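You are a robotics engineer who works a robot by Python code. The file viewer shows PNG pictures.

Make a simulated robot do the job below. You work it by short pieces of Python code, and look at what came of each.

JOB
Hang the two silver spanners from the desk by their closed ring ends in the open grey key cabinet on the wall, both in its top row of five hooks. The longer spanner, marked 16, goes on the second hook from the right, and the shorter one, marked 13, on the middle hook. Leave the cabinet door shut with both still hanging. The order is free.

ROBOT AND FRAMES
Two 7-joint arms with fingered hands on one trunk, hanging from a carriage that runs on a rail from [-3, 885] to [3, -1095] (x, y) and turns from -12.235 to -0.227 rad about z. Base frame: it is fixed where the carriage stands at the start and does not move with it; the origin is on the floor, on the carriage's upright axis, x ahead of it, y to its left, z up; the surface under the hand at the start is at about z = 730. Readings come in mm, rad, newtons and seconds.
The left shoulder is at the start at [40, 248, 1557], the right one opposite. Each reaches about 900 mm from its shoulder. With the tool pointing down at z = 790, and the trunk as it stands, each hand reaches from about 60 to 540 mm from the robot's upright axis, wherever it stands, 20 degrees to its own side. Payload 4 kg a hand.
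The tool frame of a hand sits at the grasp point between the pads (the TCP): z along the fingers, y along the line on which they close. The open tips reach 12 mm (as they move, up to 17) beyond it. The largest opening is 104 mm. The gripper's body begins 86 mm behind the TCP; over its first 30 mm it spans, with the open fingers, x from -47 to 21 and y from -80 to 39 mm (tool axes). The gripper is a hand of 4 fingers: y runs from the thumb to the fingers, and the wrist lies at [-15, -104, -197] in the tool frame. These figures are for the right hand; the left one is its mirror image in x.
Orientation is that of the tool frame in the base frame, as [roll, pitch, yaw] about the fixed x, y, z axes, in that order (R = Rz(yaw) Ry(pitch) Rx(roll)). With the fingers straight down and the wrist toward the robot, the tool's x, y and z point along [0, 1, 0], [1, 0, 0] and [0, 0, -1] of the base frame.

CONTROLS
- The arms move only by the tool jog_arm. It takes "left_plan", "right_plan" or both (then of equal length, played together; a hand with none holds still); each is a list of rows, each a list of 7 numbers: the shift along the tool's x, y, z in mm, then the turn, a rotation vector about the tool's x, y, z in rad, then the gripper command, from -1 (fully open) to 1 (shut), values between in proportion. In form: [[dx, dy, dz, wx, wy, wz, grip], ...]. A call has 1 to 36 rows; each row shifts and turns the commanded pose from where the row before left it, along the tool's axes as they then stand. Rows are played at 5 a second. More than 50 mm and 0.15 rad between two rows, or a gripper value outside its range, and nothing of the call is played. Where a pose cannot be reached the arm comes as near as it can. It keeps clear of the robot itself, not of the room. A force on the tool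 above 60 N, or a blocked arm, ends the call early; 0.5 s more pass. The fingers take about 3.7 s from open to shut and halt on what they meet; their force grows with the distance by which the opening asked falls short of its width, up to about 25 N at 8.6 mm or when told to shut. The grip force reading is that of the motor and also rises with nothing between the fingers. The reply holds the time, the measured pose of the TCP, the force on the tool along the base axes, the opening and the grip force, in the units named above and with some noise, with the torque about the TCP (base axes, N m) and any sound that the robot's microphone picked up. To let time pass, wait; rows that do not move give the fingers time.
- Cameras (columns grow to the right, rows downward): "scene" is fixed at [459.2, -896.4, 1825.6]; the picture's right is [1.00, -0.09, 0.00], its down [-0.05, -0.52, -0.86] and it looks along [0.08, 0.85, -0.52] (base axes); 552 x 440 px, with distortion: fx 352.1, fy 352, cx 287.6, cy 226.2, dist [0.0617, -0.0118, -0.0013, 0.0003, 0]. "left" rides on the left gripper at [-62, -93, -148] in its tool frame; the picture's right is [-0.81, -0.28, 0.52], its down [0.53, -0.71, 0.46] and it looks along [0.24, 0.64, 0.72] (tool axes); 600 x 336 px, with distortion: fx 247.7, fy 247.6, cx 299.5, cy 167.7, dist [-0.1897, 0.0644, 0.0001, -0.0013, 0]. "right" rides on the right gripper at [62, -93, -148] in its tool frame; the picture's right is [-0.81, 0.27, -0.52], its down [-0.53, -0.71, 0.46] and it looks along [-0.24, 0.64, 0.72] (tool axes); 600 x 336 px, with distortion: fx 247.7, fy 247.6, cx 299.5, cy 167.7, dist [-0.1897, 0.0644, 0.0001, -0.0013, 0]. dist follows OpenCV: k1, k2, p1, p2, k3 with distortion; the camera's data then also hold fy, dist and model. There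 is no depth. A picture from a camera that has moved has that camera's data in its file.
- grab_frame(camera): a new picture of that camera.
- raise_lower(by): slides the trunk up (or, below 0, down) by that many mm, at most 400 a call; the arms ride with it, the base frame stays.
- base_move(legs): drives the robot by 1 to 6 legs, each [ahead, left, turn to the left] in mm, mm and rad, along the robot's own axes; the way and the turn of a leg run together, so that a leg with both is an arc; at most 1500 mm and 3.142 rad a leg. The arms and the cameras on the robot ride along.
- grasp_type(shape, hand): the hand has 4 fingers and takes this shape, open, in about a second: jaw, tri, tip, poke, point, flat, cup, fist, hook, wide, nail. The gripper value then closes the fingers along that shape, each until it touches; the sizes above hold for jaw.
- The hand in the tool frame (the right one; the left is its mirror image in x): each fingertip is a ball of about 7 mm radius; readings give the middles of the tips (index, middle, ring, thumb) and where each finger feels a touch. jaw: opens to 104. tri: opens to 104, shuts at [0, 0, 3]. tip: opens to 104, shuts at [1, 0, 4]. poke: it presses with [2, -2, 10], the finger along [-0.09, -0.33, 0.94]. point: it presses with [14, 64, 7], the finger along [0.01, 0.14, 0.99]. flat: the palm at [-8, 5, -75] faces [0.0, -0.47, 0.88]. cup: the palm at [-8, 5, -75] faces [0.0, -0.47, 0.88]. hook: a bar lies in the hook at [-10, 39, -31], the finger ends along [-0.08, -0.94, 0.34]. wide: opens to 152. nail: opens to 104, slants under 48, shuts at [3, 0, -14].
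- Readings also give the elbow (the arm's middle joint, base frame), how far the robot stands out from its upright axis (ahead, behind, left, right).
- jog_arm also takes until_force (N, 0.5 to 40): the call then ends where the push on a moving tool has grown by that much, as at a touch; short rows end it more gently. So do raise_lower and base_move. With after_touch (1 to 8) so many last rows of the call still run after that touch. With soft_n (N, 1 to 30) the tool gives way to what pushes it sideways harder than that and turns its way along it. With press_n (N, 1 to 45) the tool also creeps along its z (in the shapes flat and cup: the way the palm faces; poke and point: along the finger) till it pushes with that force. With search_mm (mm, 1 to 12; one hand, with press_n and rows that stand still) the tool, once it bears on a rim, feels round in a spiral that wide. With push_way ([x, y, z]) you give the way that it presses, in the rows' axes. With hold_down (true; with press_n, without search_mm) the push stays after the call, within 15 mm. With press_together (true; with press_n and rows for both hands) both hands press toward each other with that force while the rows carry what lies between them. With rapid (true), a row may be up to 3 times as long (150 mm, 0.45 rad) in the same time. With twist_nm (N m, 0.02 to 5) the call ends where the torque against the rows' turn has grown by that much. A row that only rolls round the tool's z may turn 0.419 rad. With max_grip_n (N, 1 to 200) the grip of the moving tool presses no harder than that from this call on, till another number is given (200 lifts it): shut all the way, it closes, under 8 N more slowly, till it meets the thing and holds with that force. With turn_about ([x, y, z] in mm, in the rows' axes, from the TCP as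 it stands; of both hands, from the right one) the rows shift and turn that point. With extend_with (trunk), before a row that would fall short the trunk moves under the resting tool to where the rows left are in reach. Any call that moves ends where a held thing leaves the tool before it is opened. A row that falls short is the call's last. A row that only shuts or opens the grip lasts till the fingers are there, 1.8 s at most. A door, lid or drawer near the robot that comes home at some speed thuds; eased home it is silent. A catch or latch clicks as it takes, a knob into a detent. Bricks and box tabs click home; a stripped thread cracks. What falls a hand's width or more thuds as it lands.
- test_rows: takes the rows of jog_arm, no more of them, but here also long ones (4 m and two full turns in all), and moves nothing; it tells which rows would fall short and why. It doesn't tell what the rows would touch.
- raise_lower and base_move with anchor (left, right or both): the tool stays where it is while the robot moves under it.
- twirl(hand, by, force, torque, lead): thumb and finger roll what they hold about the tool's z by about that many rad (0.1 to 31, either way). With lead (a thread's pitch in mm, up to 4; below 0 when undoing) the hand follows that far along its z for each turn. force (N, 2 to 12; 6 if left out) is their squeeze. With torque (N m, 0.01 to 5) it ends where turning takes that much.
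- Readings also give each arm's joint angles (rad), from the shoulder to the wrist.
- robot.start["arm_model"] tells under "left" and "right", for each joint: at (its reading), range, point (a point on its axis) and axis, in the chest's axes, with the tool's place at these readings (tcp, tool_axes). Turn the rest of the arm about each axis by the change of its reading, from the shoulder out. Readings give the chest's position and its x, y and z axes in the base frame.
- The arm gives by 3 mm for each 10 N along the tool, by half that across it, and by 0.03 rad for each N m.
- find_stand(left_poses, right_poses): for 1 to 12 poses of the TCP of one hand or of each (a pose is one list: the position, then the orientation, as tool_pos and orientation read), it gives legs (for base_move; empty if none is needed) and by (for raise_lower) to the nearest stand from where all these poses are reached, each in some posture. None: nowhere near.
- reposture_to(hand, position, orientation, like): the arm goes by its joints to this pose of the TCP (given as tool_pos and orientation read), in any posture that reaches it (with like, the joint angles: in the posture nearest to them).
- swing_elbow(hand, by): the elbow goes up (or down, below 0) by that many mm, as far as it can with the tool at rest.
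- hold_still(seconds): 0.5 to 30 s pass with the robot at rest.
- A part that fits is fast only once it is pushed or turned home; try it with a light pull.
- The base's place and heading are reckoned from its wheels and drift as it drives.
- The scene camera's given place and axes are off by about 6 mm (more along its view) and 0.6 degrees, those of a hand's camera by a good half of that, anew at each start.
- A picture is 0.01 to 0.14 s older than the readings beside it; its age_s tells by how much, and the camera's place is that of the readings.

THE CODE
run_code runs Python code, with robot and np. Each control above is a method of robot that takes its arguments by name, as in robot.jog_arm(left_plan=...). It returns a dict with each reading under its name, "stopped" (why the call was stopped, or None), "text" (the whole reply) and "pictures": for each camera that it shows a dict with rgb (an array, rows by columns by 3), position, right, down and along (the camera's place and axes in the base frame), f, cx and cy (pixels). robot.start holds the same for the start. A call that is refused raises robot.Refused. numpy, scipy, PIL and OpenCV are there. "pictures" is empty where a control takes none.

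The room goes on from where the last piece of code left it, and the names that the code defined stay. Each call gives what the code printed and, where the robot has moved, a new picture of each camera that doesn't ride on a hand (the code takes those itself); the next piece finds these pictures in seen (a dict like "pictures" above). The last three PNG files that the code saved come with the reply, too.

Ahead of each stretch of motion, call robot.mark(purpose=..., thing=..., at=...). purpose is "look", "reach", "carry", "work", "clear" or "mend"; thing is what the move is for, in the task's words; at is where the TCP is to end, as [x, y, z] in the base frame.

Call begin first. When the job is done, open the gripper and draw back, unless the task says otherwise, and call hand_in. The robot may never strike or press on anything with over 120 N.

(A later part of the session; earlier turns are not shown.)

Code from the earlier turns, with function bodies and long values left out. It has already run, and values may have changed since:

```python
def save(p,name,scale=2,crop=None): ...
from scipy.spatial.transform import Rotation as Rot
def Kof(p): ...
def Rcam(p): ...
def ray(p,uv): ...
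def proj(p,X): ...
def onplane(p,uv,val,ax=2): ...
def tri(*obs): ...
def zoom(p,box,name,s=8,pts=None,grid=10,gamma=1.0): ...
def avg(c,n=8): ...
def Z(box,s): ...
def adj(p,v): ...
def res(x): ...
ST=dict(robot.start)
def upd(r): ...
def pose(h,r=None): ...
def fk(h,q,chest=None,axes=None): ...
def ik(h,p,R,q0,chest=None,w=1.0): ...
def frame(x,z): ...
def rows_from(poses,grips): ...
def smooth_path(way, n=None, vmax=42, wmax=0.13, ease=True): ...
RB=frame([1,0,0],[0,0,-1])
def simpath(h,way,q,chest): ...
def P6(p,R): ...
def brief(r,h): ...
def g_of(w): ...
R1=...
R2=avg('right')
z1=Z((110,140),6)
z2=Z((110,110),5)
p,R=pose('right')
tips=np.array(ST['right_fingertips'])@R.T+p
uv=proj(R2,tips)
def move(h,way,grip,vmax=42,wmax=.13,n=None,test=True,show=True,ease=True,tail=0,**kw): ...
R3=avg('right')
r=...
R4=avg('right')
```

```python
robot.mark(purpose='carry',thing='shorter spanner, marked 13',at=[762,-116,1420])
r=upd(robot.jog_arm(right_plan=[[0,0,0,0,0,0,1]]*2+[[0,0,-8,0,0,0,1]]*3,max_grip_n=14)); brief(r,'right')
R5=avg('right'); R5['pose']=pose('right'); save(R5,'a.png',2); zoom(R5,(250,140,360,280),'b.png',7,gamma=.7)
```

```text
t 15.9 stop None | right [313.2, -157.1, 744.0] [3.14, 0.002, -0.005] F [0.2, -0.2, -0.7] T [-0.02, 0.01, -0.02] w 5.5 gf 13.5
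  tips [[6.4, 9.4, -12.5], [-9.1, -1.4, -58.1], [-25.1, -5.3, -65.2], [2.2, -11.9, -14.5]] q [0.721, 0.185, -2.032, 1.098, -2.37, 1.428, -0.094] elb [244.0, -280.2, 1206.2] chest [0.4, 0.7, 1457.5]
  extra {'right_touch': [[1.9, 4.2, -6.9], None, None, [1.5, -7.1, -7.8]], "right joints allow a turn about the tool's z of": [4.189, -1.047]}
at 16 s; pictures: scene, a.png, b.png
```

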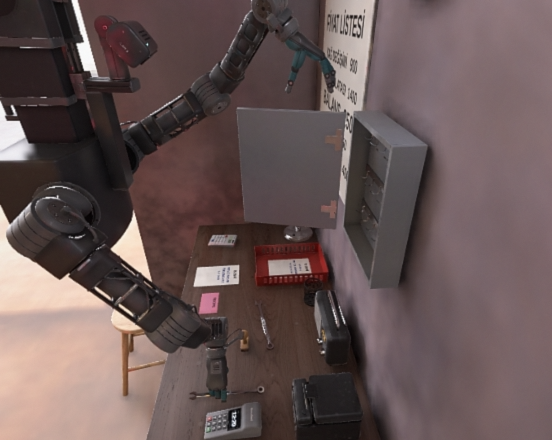

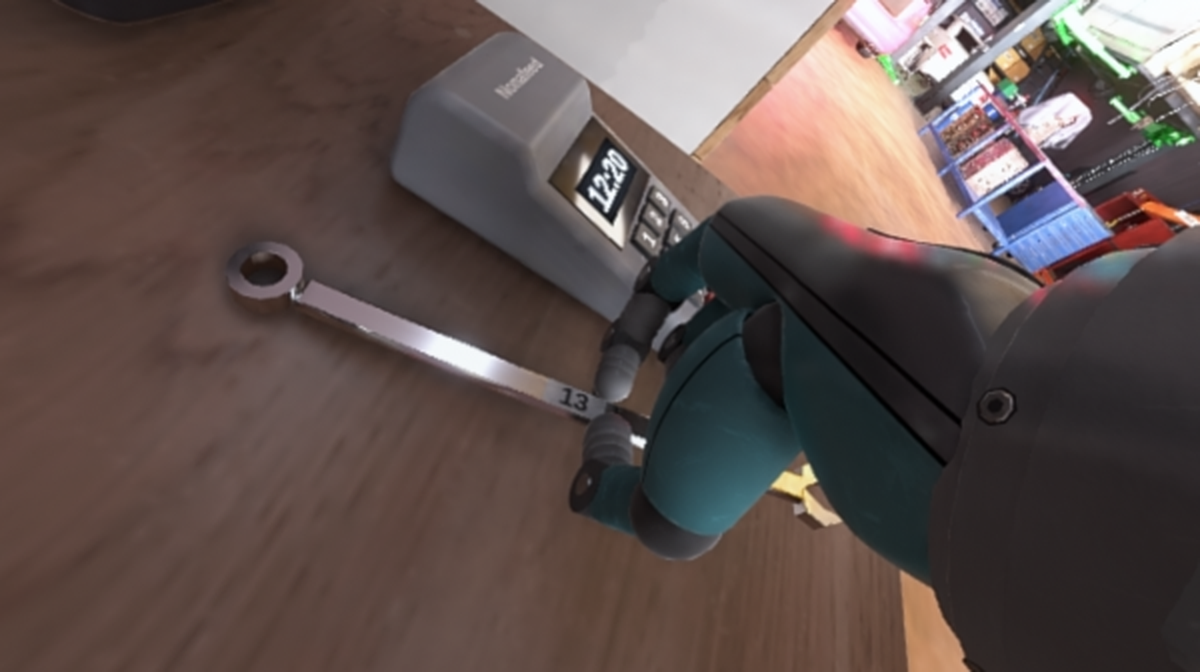

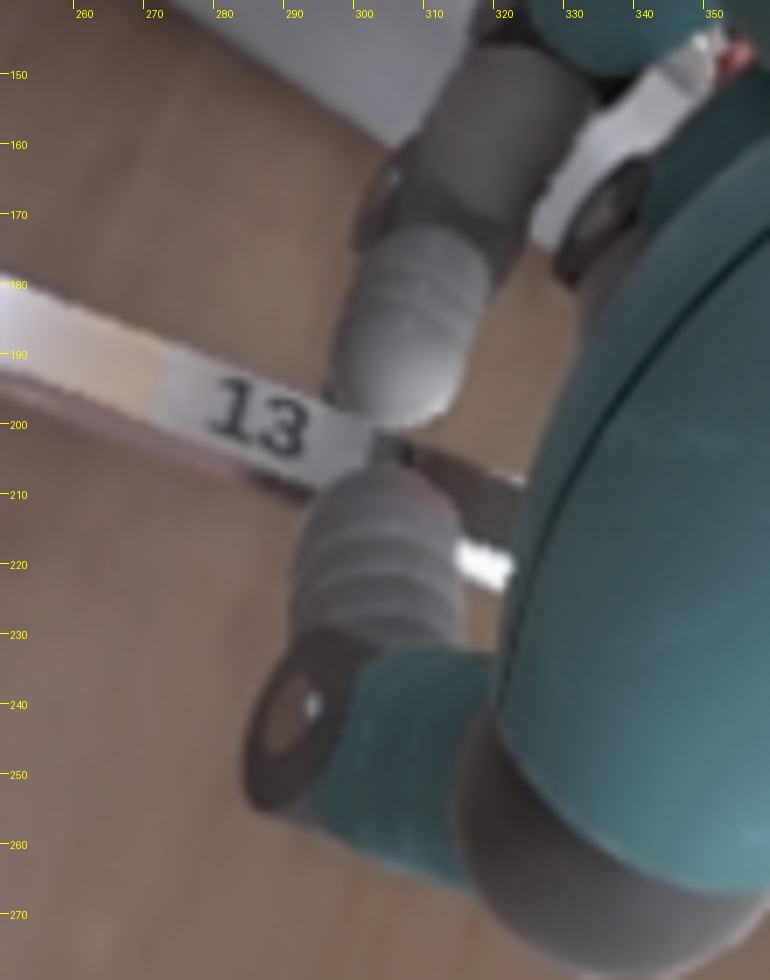

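```python
S5=avg('scene'); L5=avg('left')
zoom(S5,(170,360,300,430),'a.png',8,gamma=.7)
zoom(R5,(100,100,450,290),'b.png',4,gamma=.7)
zoom(R4,(100,70,450,290),'c.png',4,gamma=.7)
print('ring R3',onplane(R3,Z((115,80),12)(369,286),737.5),tri((R3,Z((115,80),12)(369,286)),(R2,z2(118,213)),(R1,z1(150.5,332))))
for zz in (737.5,742,746,750,755): print(zz,onplane(R5,(264.5/2-.5,268/2-.5),zz))
```

```text
ring R3 [ 438.391 -160.723  737.5  ] (array([ 437.898, -158.781,  739.685]), array([0.678, 0.563, 0.233]))
737.5 [ 440.457 -147.672  737.5  ]
742 [ 438.594 -145.279  742.   ]
746 [ 436.938 -143.152  746.   ]
750 [ 435.281 -141.025  750.   ]
755 [ 433.211 -138.366  755.   ]
at 16 s; pictures: a.png, b.png, c.png
```

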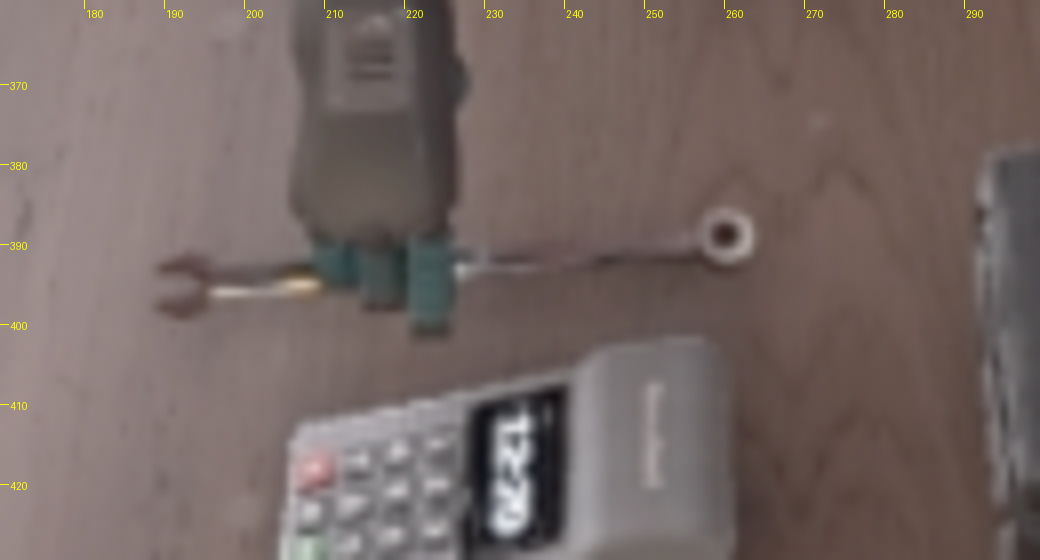

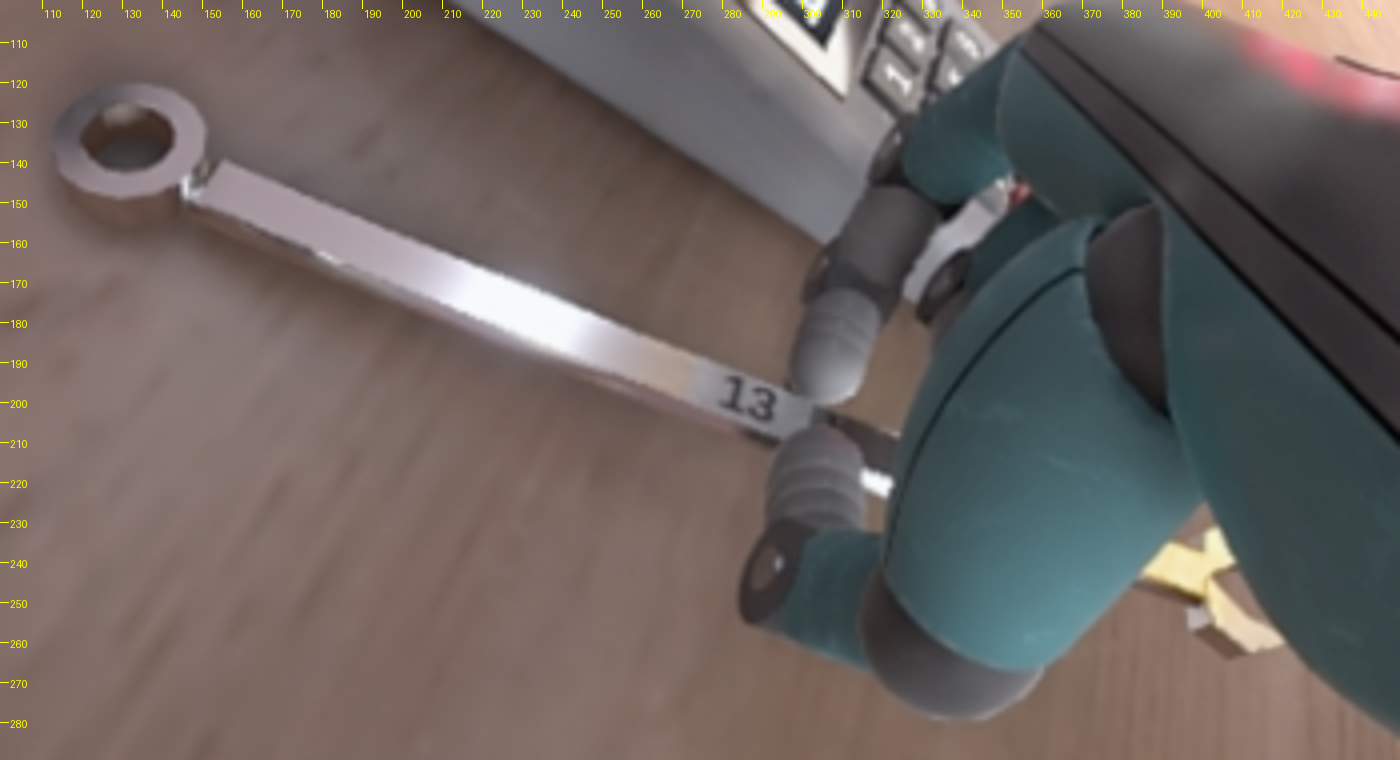

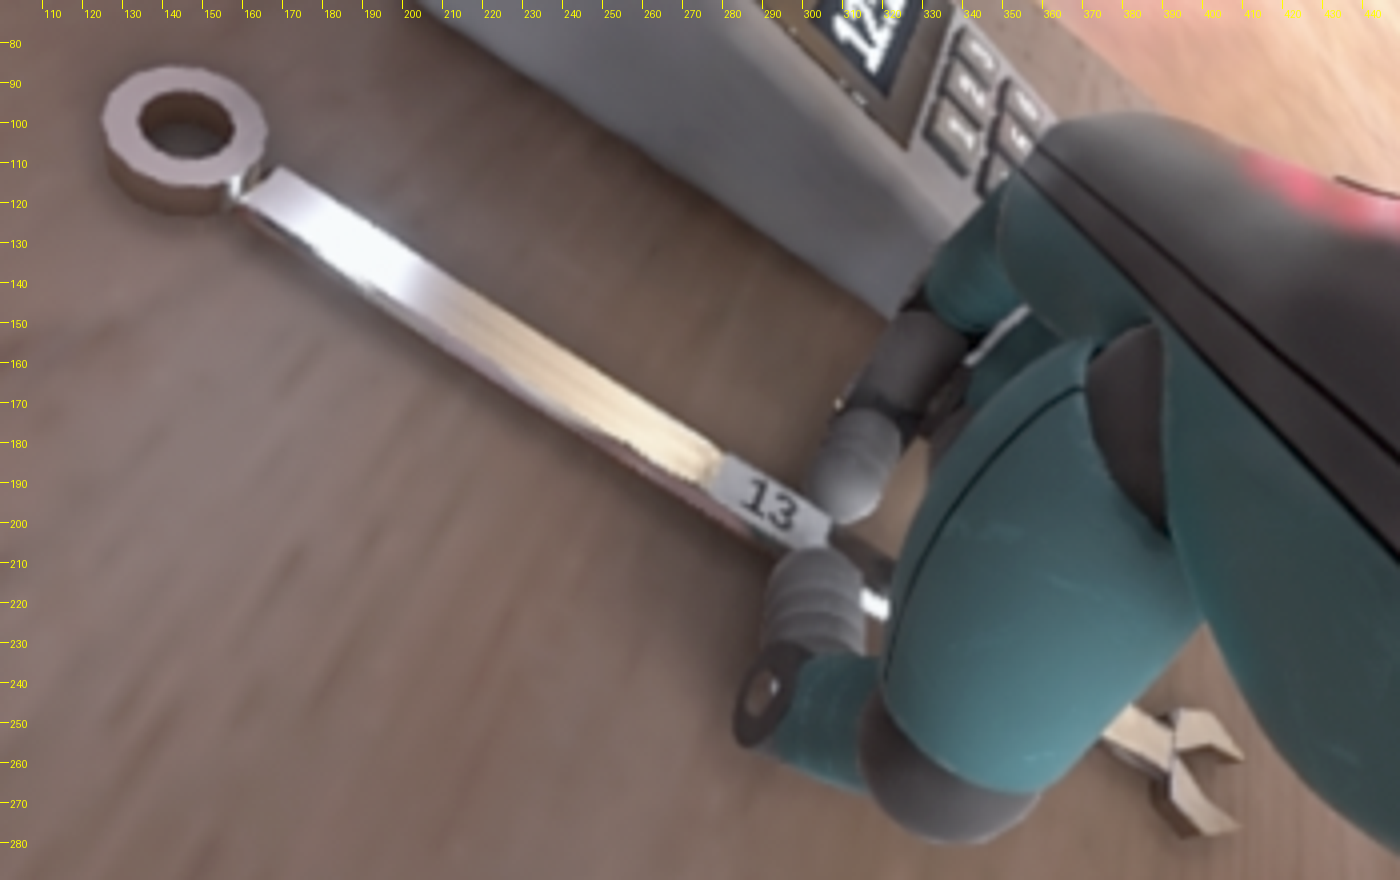

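```python
z3r=Z((115,80),12); z3l=Z((250,140),7); z4=Z((100,70),4)
print('ring',*tri((R3,z3r(369,286)),(R2,z2(118,213))))
print('shank far',*tri((R3,z3r(652,403)),(R2,z2(202,243))))
print('shank near',*tri((R3,z3r(533,508)),(R2,z2(171,281))))
print('lab1',*tri((R3,z3l(210,304)),(R2,z2(615,497)),(R1,z1(593,568))))
print('lab3',*tri((R3,z3l(392,416)),(R2,z2(723,557)),(R1,z1(688,622))))
print('lab2',*tri((R3,z3l(168,372)),(R2,z2(594,536)),(R1,z1(572,602))))
print('jaw tip2',*tri((R4,z4(1240,827)),(R1,z1(1106,896))),'c2',*tri((R4,z4(1203,833)),(R1,z1(1052,899))))
print('pos bottom',*tri((R3,(403/2,137/2)),(R2,z2(338,48)),(R1,z1(342,150))))
c=onplane(R3,z3r(369,286),739.5)
a=np.linspace(0,2*np.pi,24)
pts=np.vstack([proj(R3,c+np.c_[rr*np.cos(a),rr*np.sin(a),0*a+dz]) for rr,dz in[(12.2,0),(7,0),(12.2,-9),(7,-9)]])
zoom(R3,(115,80,215,160),'a.png',12,pts=pts,gamma=.6)
pts=np.vstack([proj(R3,[[x,y,z] for x in np.arange(320,425,8)]) for y,z in [(-163.5,737),(-154.3,737),(-154.3,732)]])
zoom(R3,(150,100,330,240),'b.png',7,pts=pts,gamma=.6)
```

```text
ring [ 436.949 -157.593  741.675] [0.569 0.569]
shank far [ 422.526 -161.453  741.221] [0.876 0.876]
shank near [ 423.195 -153.223  739.291] [0.403 0.403]
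lab1 [ 338.427 -161.334  741.914] [1.215 0.71  1.241]
lab3 [ 316.098 -161.313  742.021] [0.679 0.296 0.899]
lab2 [ 338.509 -154.02   738.946] [0.891 0.62  1.235]
jaw tip2 [ 203.404 -149.73   737.553] [1.262 1.262] c2 [ 216.418 -143.69   738.486] [1.299 1.299]
pos bottom [ 430.59  -213.975  740.079] [0.827 1.03  0.88 ]
at 16 s; pictures: a.png, b.png
```

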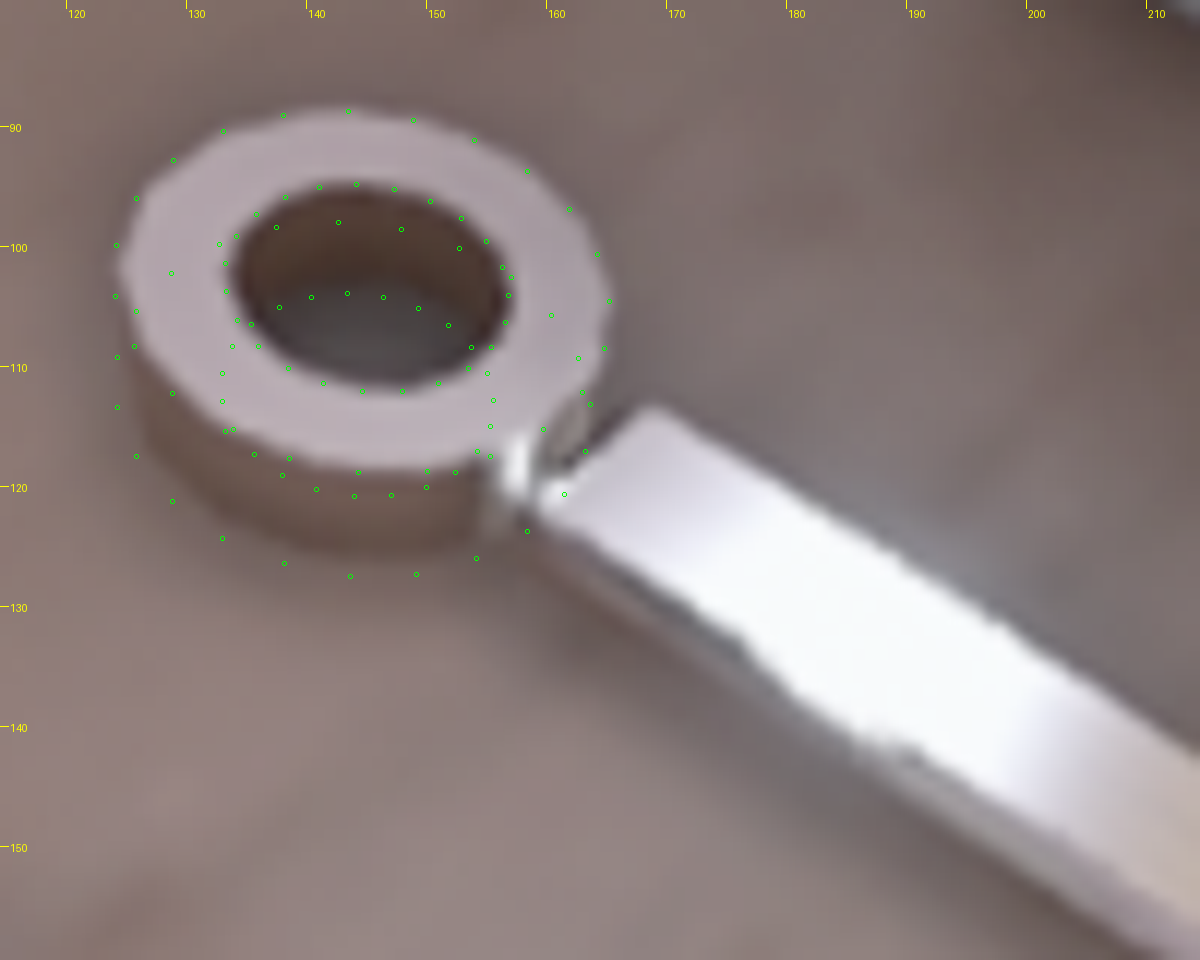

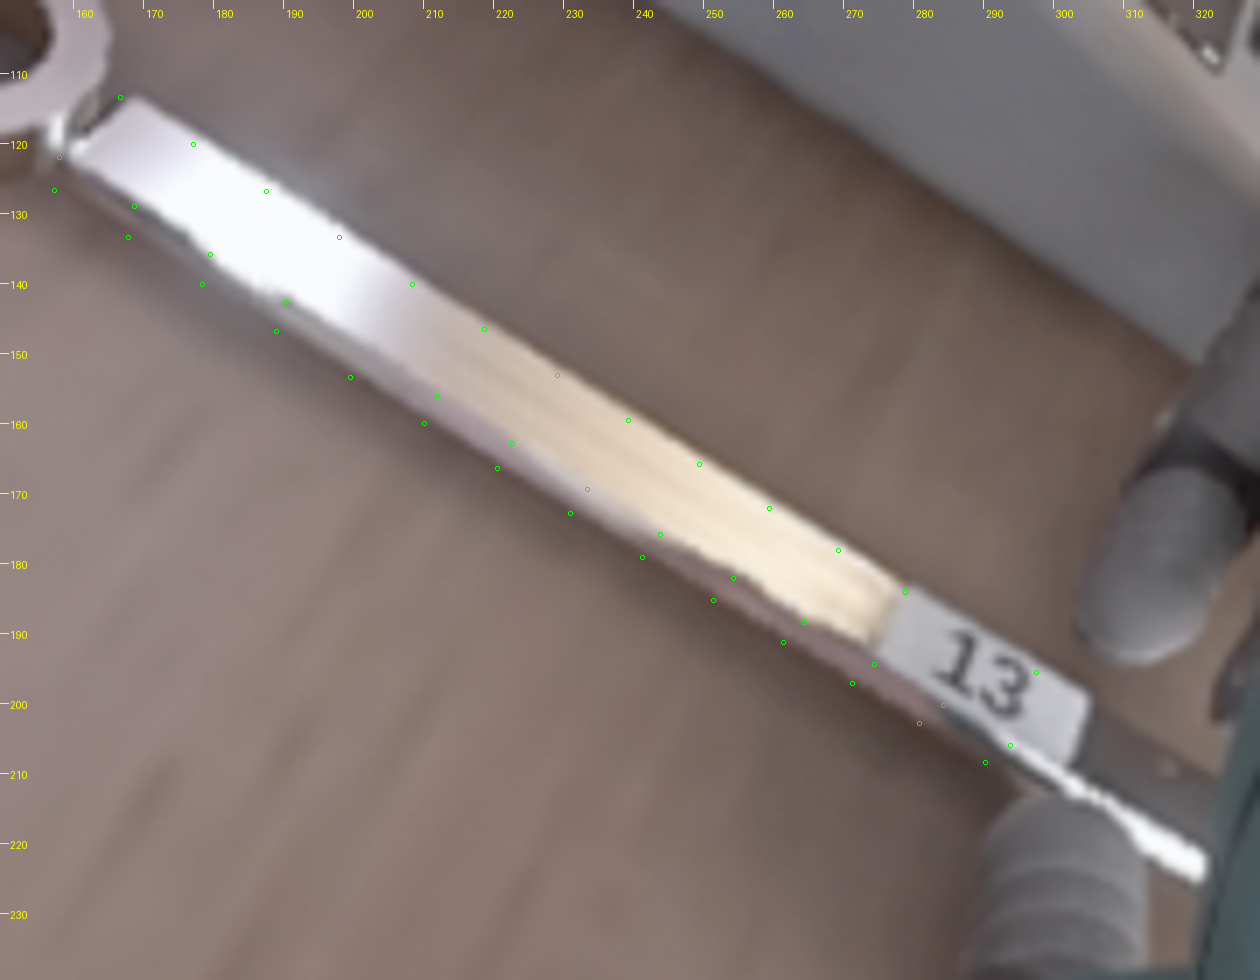

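```python
robot.mark(purpose='mend',thing='shorter spanner, marked 13',at=[360,-153,722])
r=upd(robot.jog_arm(right_plan=[[0,0,8,0,0,0,1],[0,0,7,0,0,0,1],[0,0,4,0,0,0,1]])); brief(r,'right')
r=upd(robot.jog_arm(right_plan=[[0,0,0,0,0,0,g_of(21)]])); brief(r,'right')
R6=avg('right'); R6['pose']=pose('right'); zoom(R6,(100,70,450,290),'c.png',4,gamma=.7)
```

```text
t 16.9 stop None | right [310.4, -156.2, 726.3] [-3.141, 0.002, -0.005] F [0.0, 0.7, -1.6] T [-0.02, 0.01, 0.02] w 5.5 gf 14.1
  tips [[6.4, 9.4, -12.5], [-9.1, -1.4, -58.1], [-25.1, -5.3, -65.2], [3.6, -13.2, -14.6]] q [0.681, 0.138, -2.035, 0.984, -2.374, 1.379, -0.119] elb [233.3, -265.0, 1196.8] chest [0.5, 0.7, 1457.5]
  extra {'right_touch': [[2.9, 4.9, -6.1], None, None, [0.6, -6.6, -8.3]], "right joints allow a turn about the tool's z of": [4.363, -1.047]}
t 18.2 stop None | right [310.7, -156.4, 726.7] [3.14, 0.002, -0.005] F [-0.4, -0.1, 0.4] T [0.03, 0.01, 0.02] w 21.1 gf 0.1
  tips [[3.0, 18.3, -14.7], [-9.1, -3.9, -48.1], [-24.8, -7.2, -56.7], [3.1, -18.7, -14.0]] q [0.682, 0.138, -2.035, 0.986, -2.372, 1.381, -0.12] elb [234.0, -265.7, 1198.6] chest [0.5, 0.7, 1457.5]
  extra {'left_mean force': [-0.18, -0.07, -0.05], 'right_mean force': [-0.18, 0.13, -0.17], "right joints allow a turn about the tool's z of": [4.363, -1.047]}
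at 18 s; pictures: scene, c.png
```

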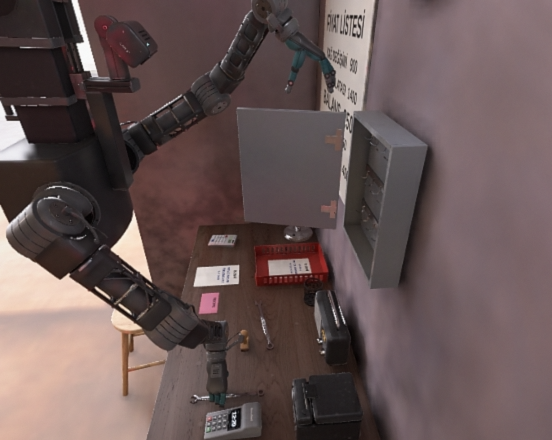

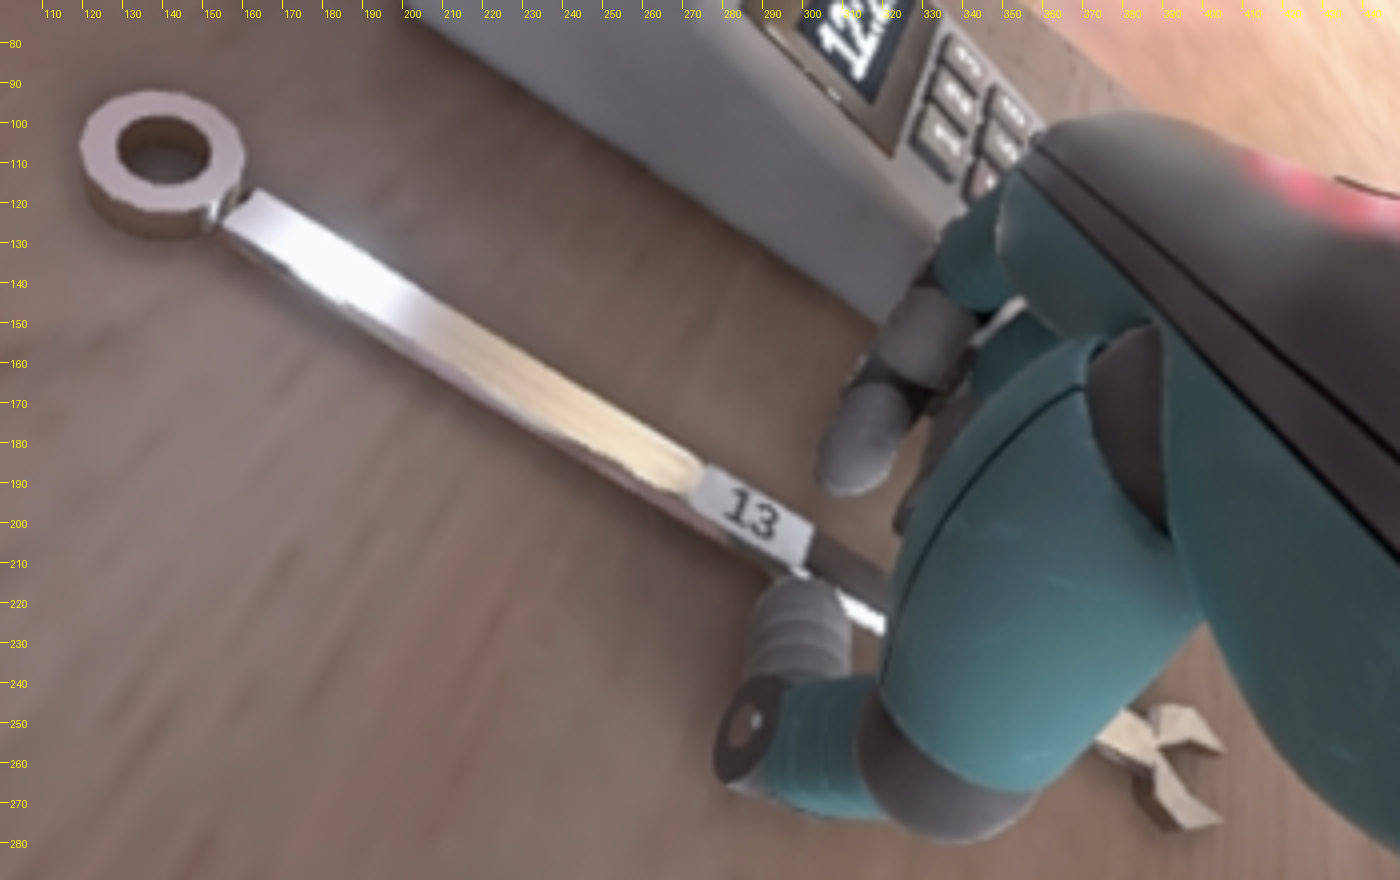

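```python
a6=onplane(R6,z4(164,151),739.5); b6=onplane(R6,z4(750,516),738)
a4=onplane(R4,z4(186,125),739.5); b4=onplane(R4,z4(771,506),738)
print(a4,b4,a6,b6)
# shank line now, relative to its line when it was pinched (TCP y -156.5 at x 314.7)
yl=lambda a,b,x:a[1]+(b[1]-a[1])*(x-a[0])/(b[0]-a[0])
xg=a6[0]-78
yg=-156.5+yl(a6,b6,xg)-yl(a4,b4,314.7); print(xg,yg)
RB2=frame([1,(a6[1]-b6[1])/(a6[0]-b6[0]),0],[0,0,-1])
r=move('right',[([xg-3,yg,724],RB2)],g_of(21),vmax=22)
r=upd(robot.jog_arm(right_plan=[[0,0,0,0,0,0,g_of(21)]]*5,press_n=3)); brief(r,'right')
if r['right_contact_force'][2]>1.5:
    r=upd(robot.jog_arm(right_plan=[[0,0,0,0,0,0,1]]*4,press_n=3,max_grip_n=7)); brief(r,'right')
R7=avg('right'); R7['pose']=pose('right'); save(R7,'a.png',2); zoom(R7,(250,140,360,280),'b.png',7,gamma=.7)
```

```text
[ 438.842 -158.797  739.5  ] [ 327.107 -157.704  738.   ] [ 437.681 -153.591  739.5  ] [ 327.024 -154.796  738.   ]
359.68067939748255 -153.35794410141446
t 19.7 stop None | right [358.4, -153.7, 725.6] [3.138, -0.005, 0.013] F [0.5, 0.5, -0.3] T [0.01, 0.03, -0.02] w 21.5 gf 0.0
  tips [[3.0, 18.3, -14.7], [-9.0, -4.3, -46.5], [-24.8, -7.2, -56.7], [2.4, -18.7, -14.2]] q [0.696, 0.065, -2.014, 0.805, -2.34, 1.323, -0.248] elb [238.5, -242.7, 1199.0] chest [0.5, 0.8, 1457.5]
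  extra {"right joints allow a turn about the tool's z of": [0.698, -1.047]}
t 21.2 stop None | right [360.0, -154.9, 722.9] [3.137, -0.005, 0.013] F [-0.1, -0.8, 2.8] T [-0.02, -0.03, -0.02] w 21.5 gf 0.0
  tips [[2.4, 16.8, -14.0], [-9.0, -4.3, -46.5], [-24.8, -7.2, -56.7], [1.6, -18.0, -15.2]] q [0.691, 0.056, -2.014, 0.785, -2.342, 1.316, -0.253] elb [238.4, -236.2, 1199.1] chest [0.6, 0.6, 1457.6]
  extra {'left_mean force': [-0.04, 0.14, -0.05], 'right_mean force': [-0.25, -0.15, 1.72], 'right_touch': [[6.1, 13.8, -7.3], None, None, None], "right joints allow a turn about the tool's z of": [0.698, -1.047]}
t 22.9 stop None | right [358.6, -154.1, 722.9] [3.137, -0.005, 0.013] F [-1.4, 0.4, 4.3] T [-0.07, -0.05, 0.0] w 8.6 gf 6.8
  tips [[4.1, 10.0, -13.8], [-7.6, -4.9, -53.4], [-25.8, -6.0, -63.0], [2.9, -13.5, -15.0]] q [0.691, 0.056, -2.014, 0.785, -2.342, 1.318, -0.251] elb [234.8, -237.9, 1200.2] chest [0.5, 0.7, 1457.6]
  extra {'left_mean force': [-0.09, -0.05, 0.07], 'right_mean force': [-0.39, -0.15, 2.85], 'right_touch': [[2.9, 6.2, -9.5], None, None, [2.7, -7.9, -11.9]], "right joints allow a turn about the tool's z of": [0.698, -1.047]}
at 23 s; pictures: scene, a.png, b.png
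```

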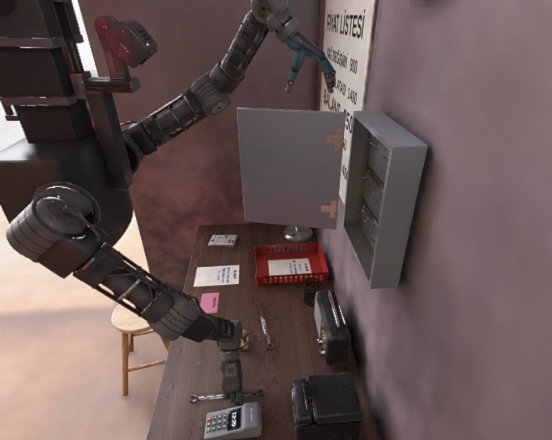

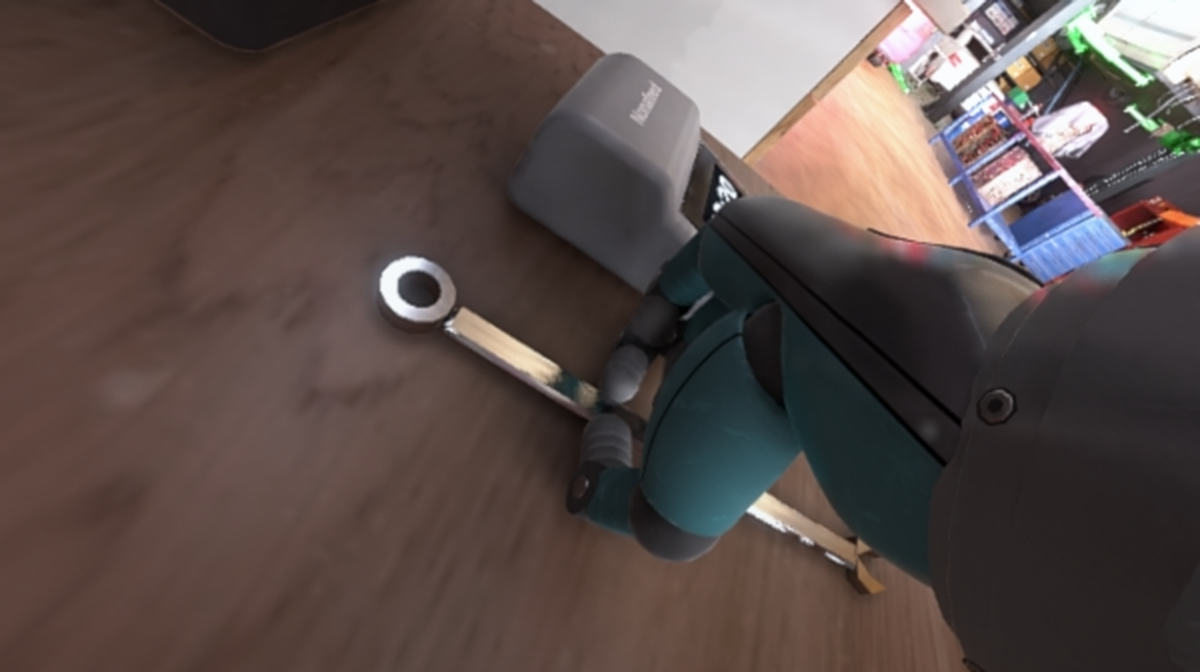

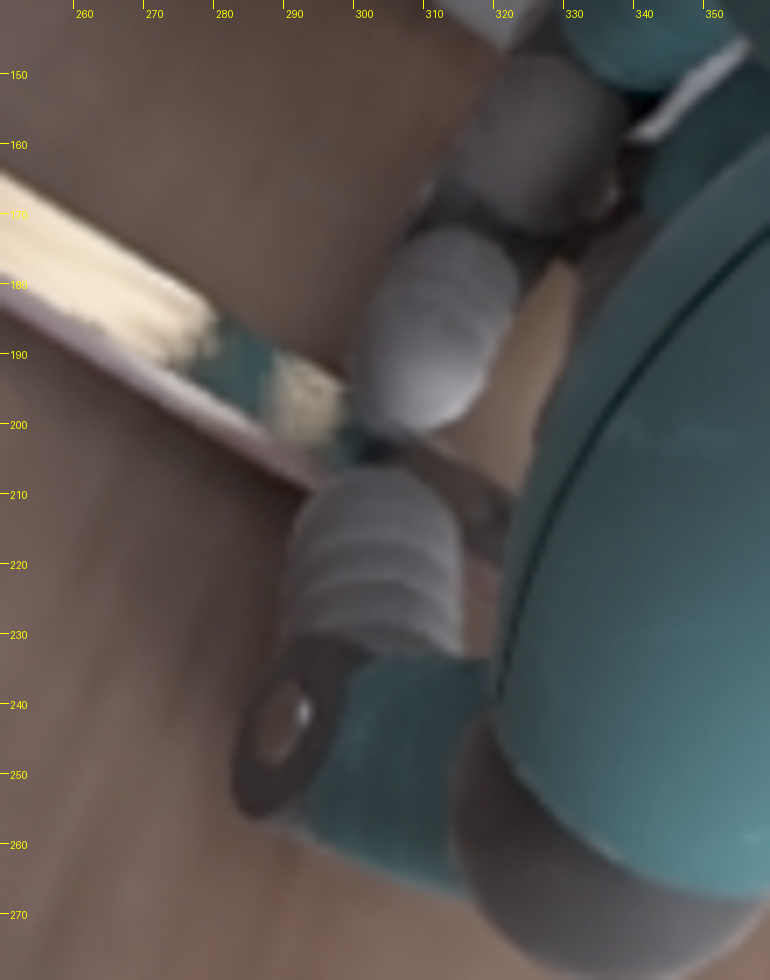

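```python
def arc(h,piv,axis,ang,step=.08):
    p,R=pose(h); n=int(np.ceil(abs(ang)/step))+2; v=np.ones(n); v[0]=v[-1]=.35; v[1]=v[-2]=.7
    out=[]
    for a in np.r_[0,np.cumsum(v)]/v.sum()*ang:
        Q=Rot.from_rotvec(np.array(axis,float)*a).as_matrix(); out.append((piv+Q@(p-piv),Q@R))
    return out
p,R=pose('right'); piv=np.array([205,-155,729.]); ax=np.cross(R[:,0],[0,0,1]); ax/=np.linalg.norm(ax); print(ax)
for A in (60,70,80,90):
    ps=arc('right',piv,ax,np.radians(A))
    print(A,len(ps),ps[-1][0],robot.test_rows(right_plan=rows_from(ps,[1]*40))['text'])
q=np.array(ST['right_joint angles'])
for i,(p,R) in enumerate(ps):
    q,e=ik('right',p,R,q)
    if i%3==0: print(i,q.round(2),round(e,1),fk('right',q)[2][[3,5]].round().tolist())
```

```text
[ 0.013 -1.     0.   ]
60 17 [ 287.089 -155.03   858.97 ] every row is in reach
right fingertips at the last pose, as now bent (base frame): [[277.0, -167.0, 869.0], [237.0, -153.0, 878.0], [220.0, -151.0, 868.0], [276.0, -144.0, 868.0]]
70 19 [ 263.275 -155.339  871.249] right hand would fall short: row 16, 17, 18 (row 16: joint 3, 6 at its end (1 is at the shoulder); short by 5.0 mm and 0.035 rad; another posture of the arm reaches the last pose; with extend_with the robot looks for a place from which the rows are in reach)
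right fingertips at the last pose, as now bent (base frame): [[252.0, -167.0, 880.0], [210.0, -154.0, 882.0], [196.0, -152.0, 869.0], [250.0, -144.0, 879.0]]
80 21 [ 237.691 -155.672  879.206] right hand would fall short: row 16, 17, 18, 19, 20 (row 16: joint 3, 6 at its end (1 is at the shoulder); short by 8.0 mm and 0.035 rad; another posture of the arm reaches the last pose; with extend_with the robot looks for a place from which the rows are in reach)
right fingertips at the last pose, as now bent (base frame): [[225.0, -168.0, 886.0], [183.0, -154.0, 881.0], [172.0, -152.0, 866.0], [224.0, -145.0, 885.0]]
90 23 [ 211.114 -156.017  882.599] right hand would fall short: row 16, 17, 18, 19, 20, 21, 22 (row 16: joint 3, 6 at its end (1 is at the shoulder); short by 10.0 mm and 0.052 rad; another posture of the arm reaches the last pose; with extend_with the robot looks for a place from which the rows are in reach)
right fingertips at the last pose, as now bent (base frame): [[198.0, -168.0, 886.0], [158.0, -154.0, 874.0], [149.0, -152.0, 857.0], [197.0, -145.0, 885.0]]
0 [ 0.69  0.06 -2.02  0.79 -2.34  1.32 -0.25] 0.0 [[238.0, -239.0, 1198.0], [341.0, -49.0, 920.0]]
3 [ 0.74  0.15 -2.06  1.04 -2.47  1.39  0.  ] 0.0 [[248.0, -270.0, 1208.0], [309.0, -49.0, 939.0]]
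6 [ 0.76  0.22 -2.12  1.28 -2.67  1.53  0.3 ] 0.0 [[251.0, -293.0, 1213.0], [257.0, -50.0, 958.0]]
9 [ 0.74  0.24 -2.19  1.41 -2.84  1.69  0.55] 0.0 [[245.0, -301.0, 1209.0], [203.0, -51.0, 964.0]]
12 [ 0.76  0.16 -2.36  1.44 -2.86  1.85  0.85] 0.0 [[248.0, -278.0, 1208.0], [148.0, -51.0, 957.0]]
15 [ 0.73  0.04 -2.53  1.4  -2.81  2.01  1.13] 0.0 [[239.0, -243.0, 1199.0], [97.0, -52.0, 938.0]]
18 [ 0.56 -0.05 -2.57  1.09 -2.86  2.01  1.28] 46.0 [[189.0, -216.0, 1169.0], [74.0, -46.0, 882.0]]
21 [ 0.24 -0.22 -2.57  0.5  -2.86  2.01  1.38] 67.1 [[91.0, -161.0, 1148.0], [49.0, -15.0, 829.0]]
at 23 s; pictures: scene
```

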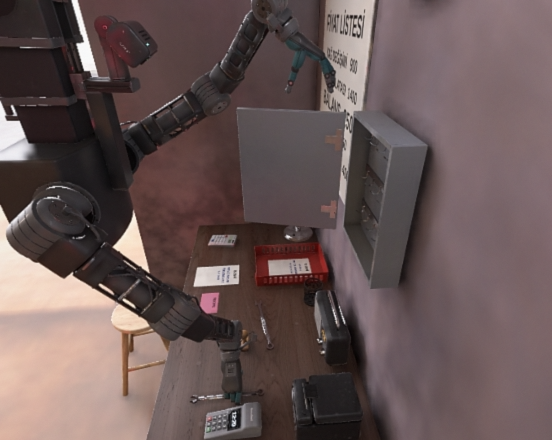

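```python
robot.mark(purpose='carry',thing='shorter spanner, marked 13',at=[762,-110,1468])
ps=arc('right',piv,ax,np.radians(54),step=.085)
r=upd(robot.jog_arm(right_plan=rows_from(ps,[1]*40))); brief(r,'right')
R8=avg('right'); R8['pose']=pose('right'); save(R8,'a.png',2); zoom(R8,(250,140,360,280),'b.png',7,gamma=.7)
S8=avg('scene'); zoom(S8,(140,280,300,430),'c.png',6,gamma=.7)
```

```text
t 26.0 stop None | right [299.4, -155.8, 849.3] [-3.137, -0.941, 0.009] F [0.2, 0.8, -0.8] T [-0.02, 0.02, 0.0] w 5.6 gf 7.2
  tips [[4.6, 9.1, -12.8], [-8.3, -3.1, -60.6], [-24.5, -4.6, -64.9], [2.7, -11.5, -15.5]] q [0.761, 0.131, -2.416, 1.447, -2.859, 1.897, 0.939] elb [247.6, -272.4, 1205.4] chest [0.4, 0.8, 1457.6]
  extra {'right_touch': [[1.1, 4.0, -6.7], None, None, [4.1, -7.2, -11.9]], "right joints allow a turn about the tool's z of": [1.396, -0.349]}
at 26 s; pictures: scene, a.png, b.png, c.png
```

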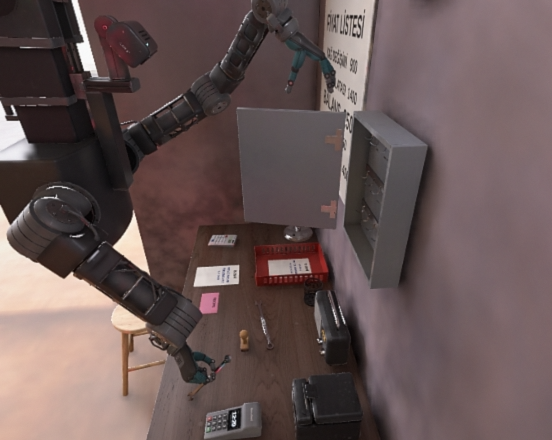

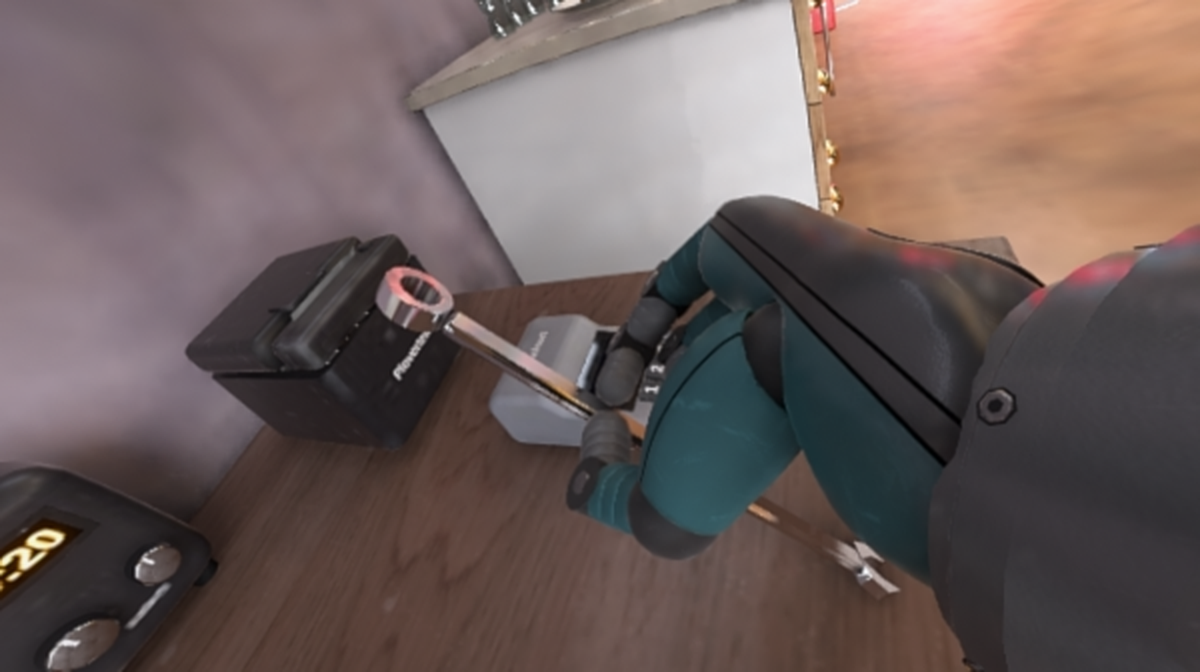

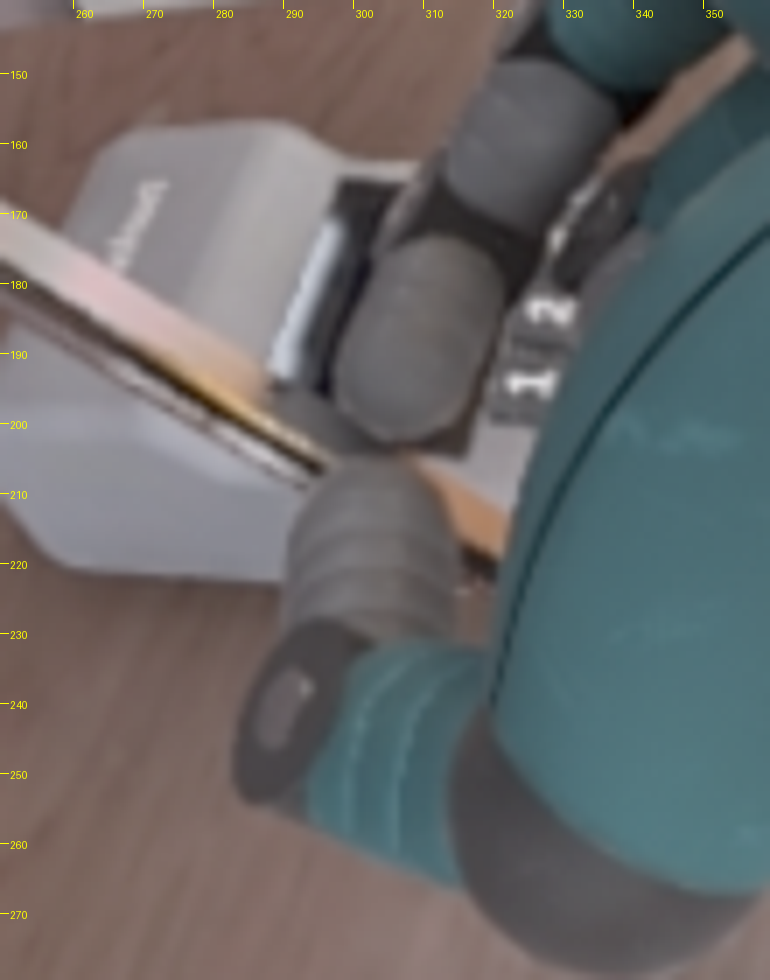

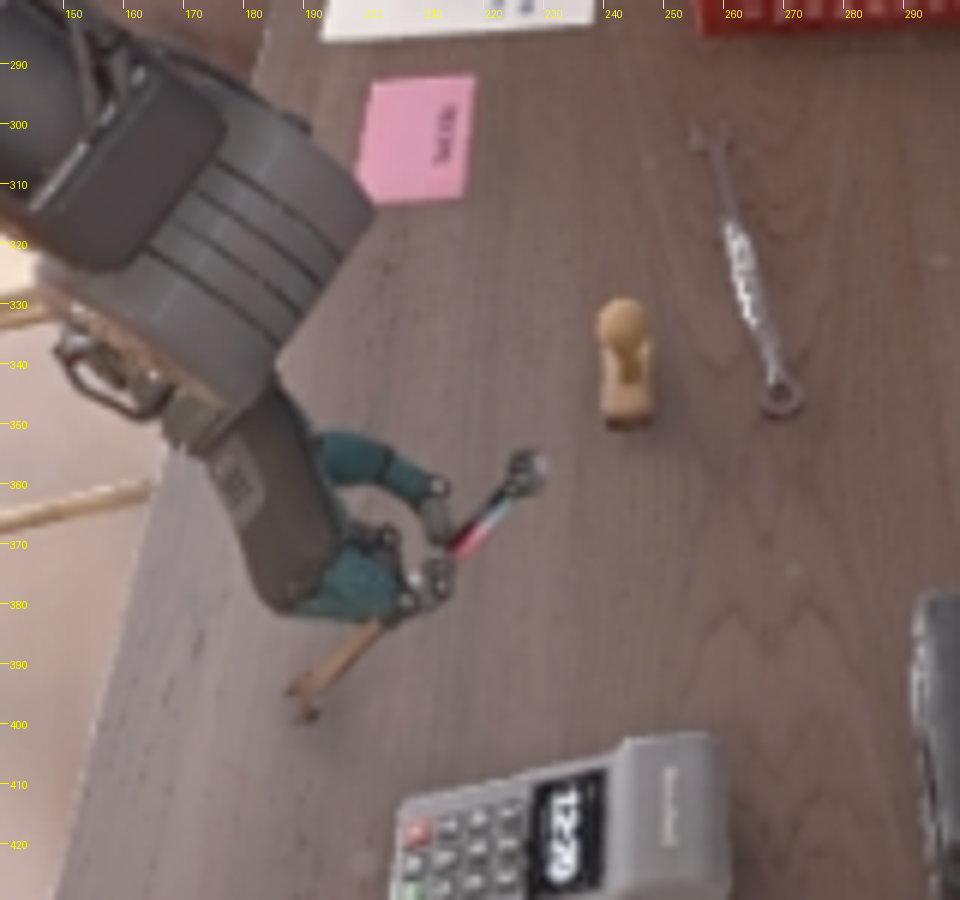

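```python
zoom(R8,(180,125,250,185),'a.png',14,gamma=.8)
zoom(R8,(360,235,460,310),'b.png',10,gamma=.7)
def Rhang(h,tilt=0,yaw=0,pitch=0):
    # tilt: lower end to the right (-y); yaw about vertical (left +); pitch: fingers point down by this much
    R=frame([0,0,1] if h=='right' else [0,0,-1],[1,0,0])
    return Rot.from_euler('x',-tilt,degrees=True).as_matrix()@Rot.from_euler('z',yaw,degrees=True).as_matrix()@Rot.from_euler('y',pitch,degrees=True).as_matrix()@R
for yaw in(0,-15,15):
    way=[pose('right'),(np.array([300,-156,910.]),Rhang('right',0,yaw/2,20)),(np.array([380,-150,1080.]),Rhang('right',0,yaw,5)),(np.array([660,-110,1470.]),Rhang('right',7,yaw,0))]
    ps=smooth_path(way,vmax=35,wmax=.08); print(yaw,len(ps),robot.test_rows(right_plan=rows_from(ps,[1]*40))['text'])
```

```text
0 26 right hand would fall short: row 4, 5, 6, 7, 8, 9, 10 (row 4: joint 3, 6 at its end (1 is at the shoulder); short by 16.0 mm and 0.07 rad; another posture of the arm reaches the last pose; with extend_with the robot looks for a place from which the rows are in reach)
right fingertips at the last pose, as now bent (base frame): [[646.0, -121.0, 1478.0], [600.0, -110.0, 1463.0], [594.0, -111.0, 1446.0], [643.0, -100.0, 1473.0]]
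-15 27 right hand would fall short: row 4, 5, 6, 7, 8, 9, 10 (row 4: joint 3, 6 at its end (1 is at the shoulder); short by 6.0 mm and 0.017 rad; another posture of the arm reaches the last pose; with extend_with the robot looks for a place from which the rows are in reach)
right fingertips at the last pose, as now bent (base frame): [[645.0, -117.0, 1477.0], [603.0, -95.0, 1461.0], [598.0, -95.0, 1444.0], [647.0, -96.0, 1472.0]]
15 26 right hand would fall short: row 4, 5, 6, 7, 8, 9, 10 (row 4: joint 3, 5, 6 at its end (1 is at the shoulder); short by 12.0 mm and 0.052 rad; another posture of the arm reaches the last pose; with extend_with the robot looks for a place from which the rows are in reach)
right fingertips at the last pose, as now bent (base frame): [[649.0, -124.0, 1478.0], [602.0, -125.0, 1465.0], [596.0, -128.0, 1448.0], [641.0, -105.0, 1473.0]]
at 26 s; pictures: scene, a.png, b.png
```

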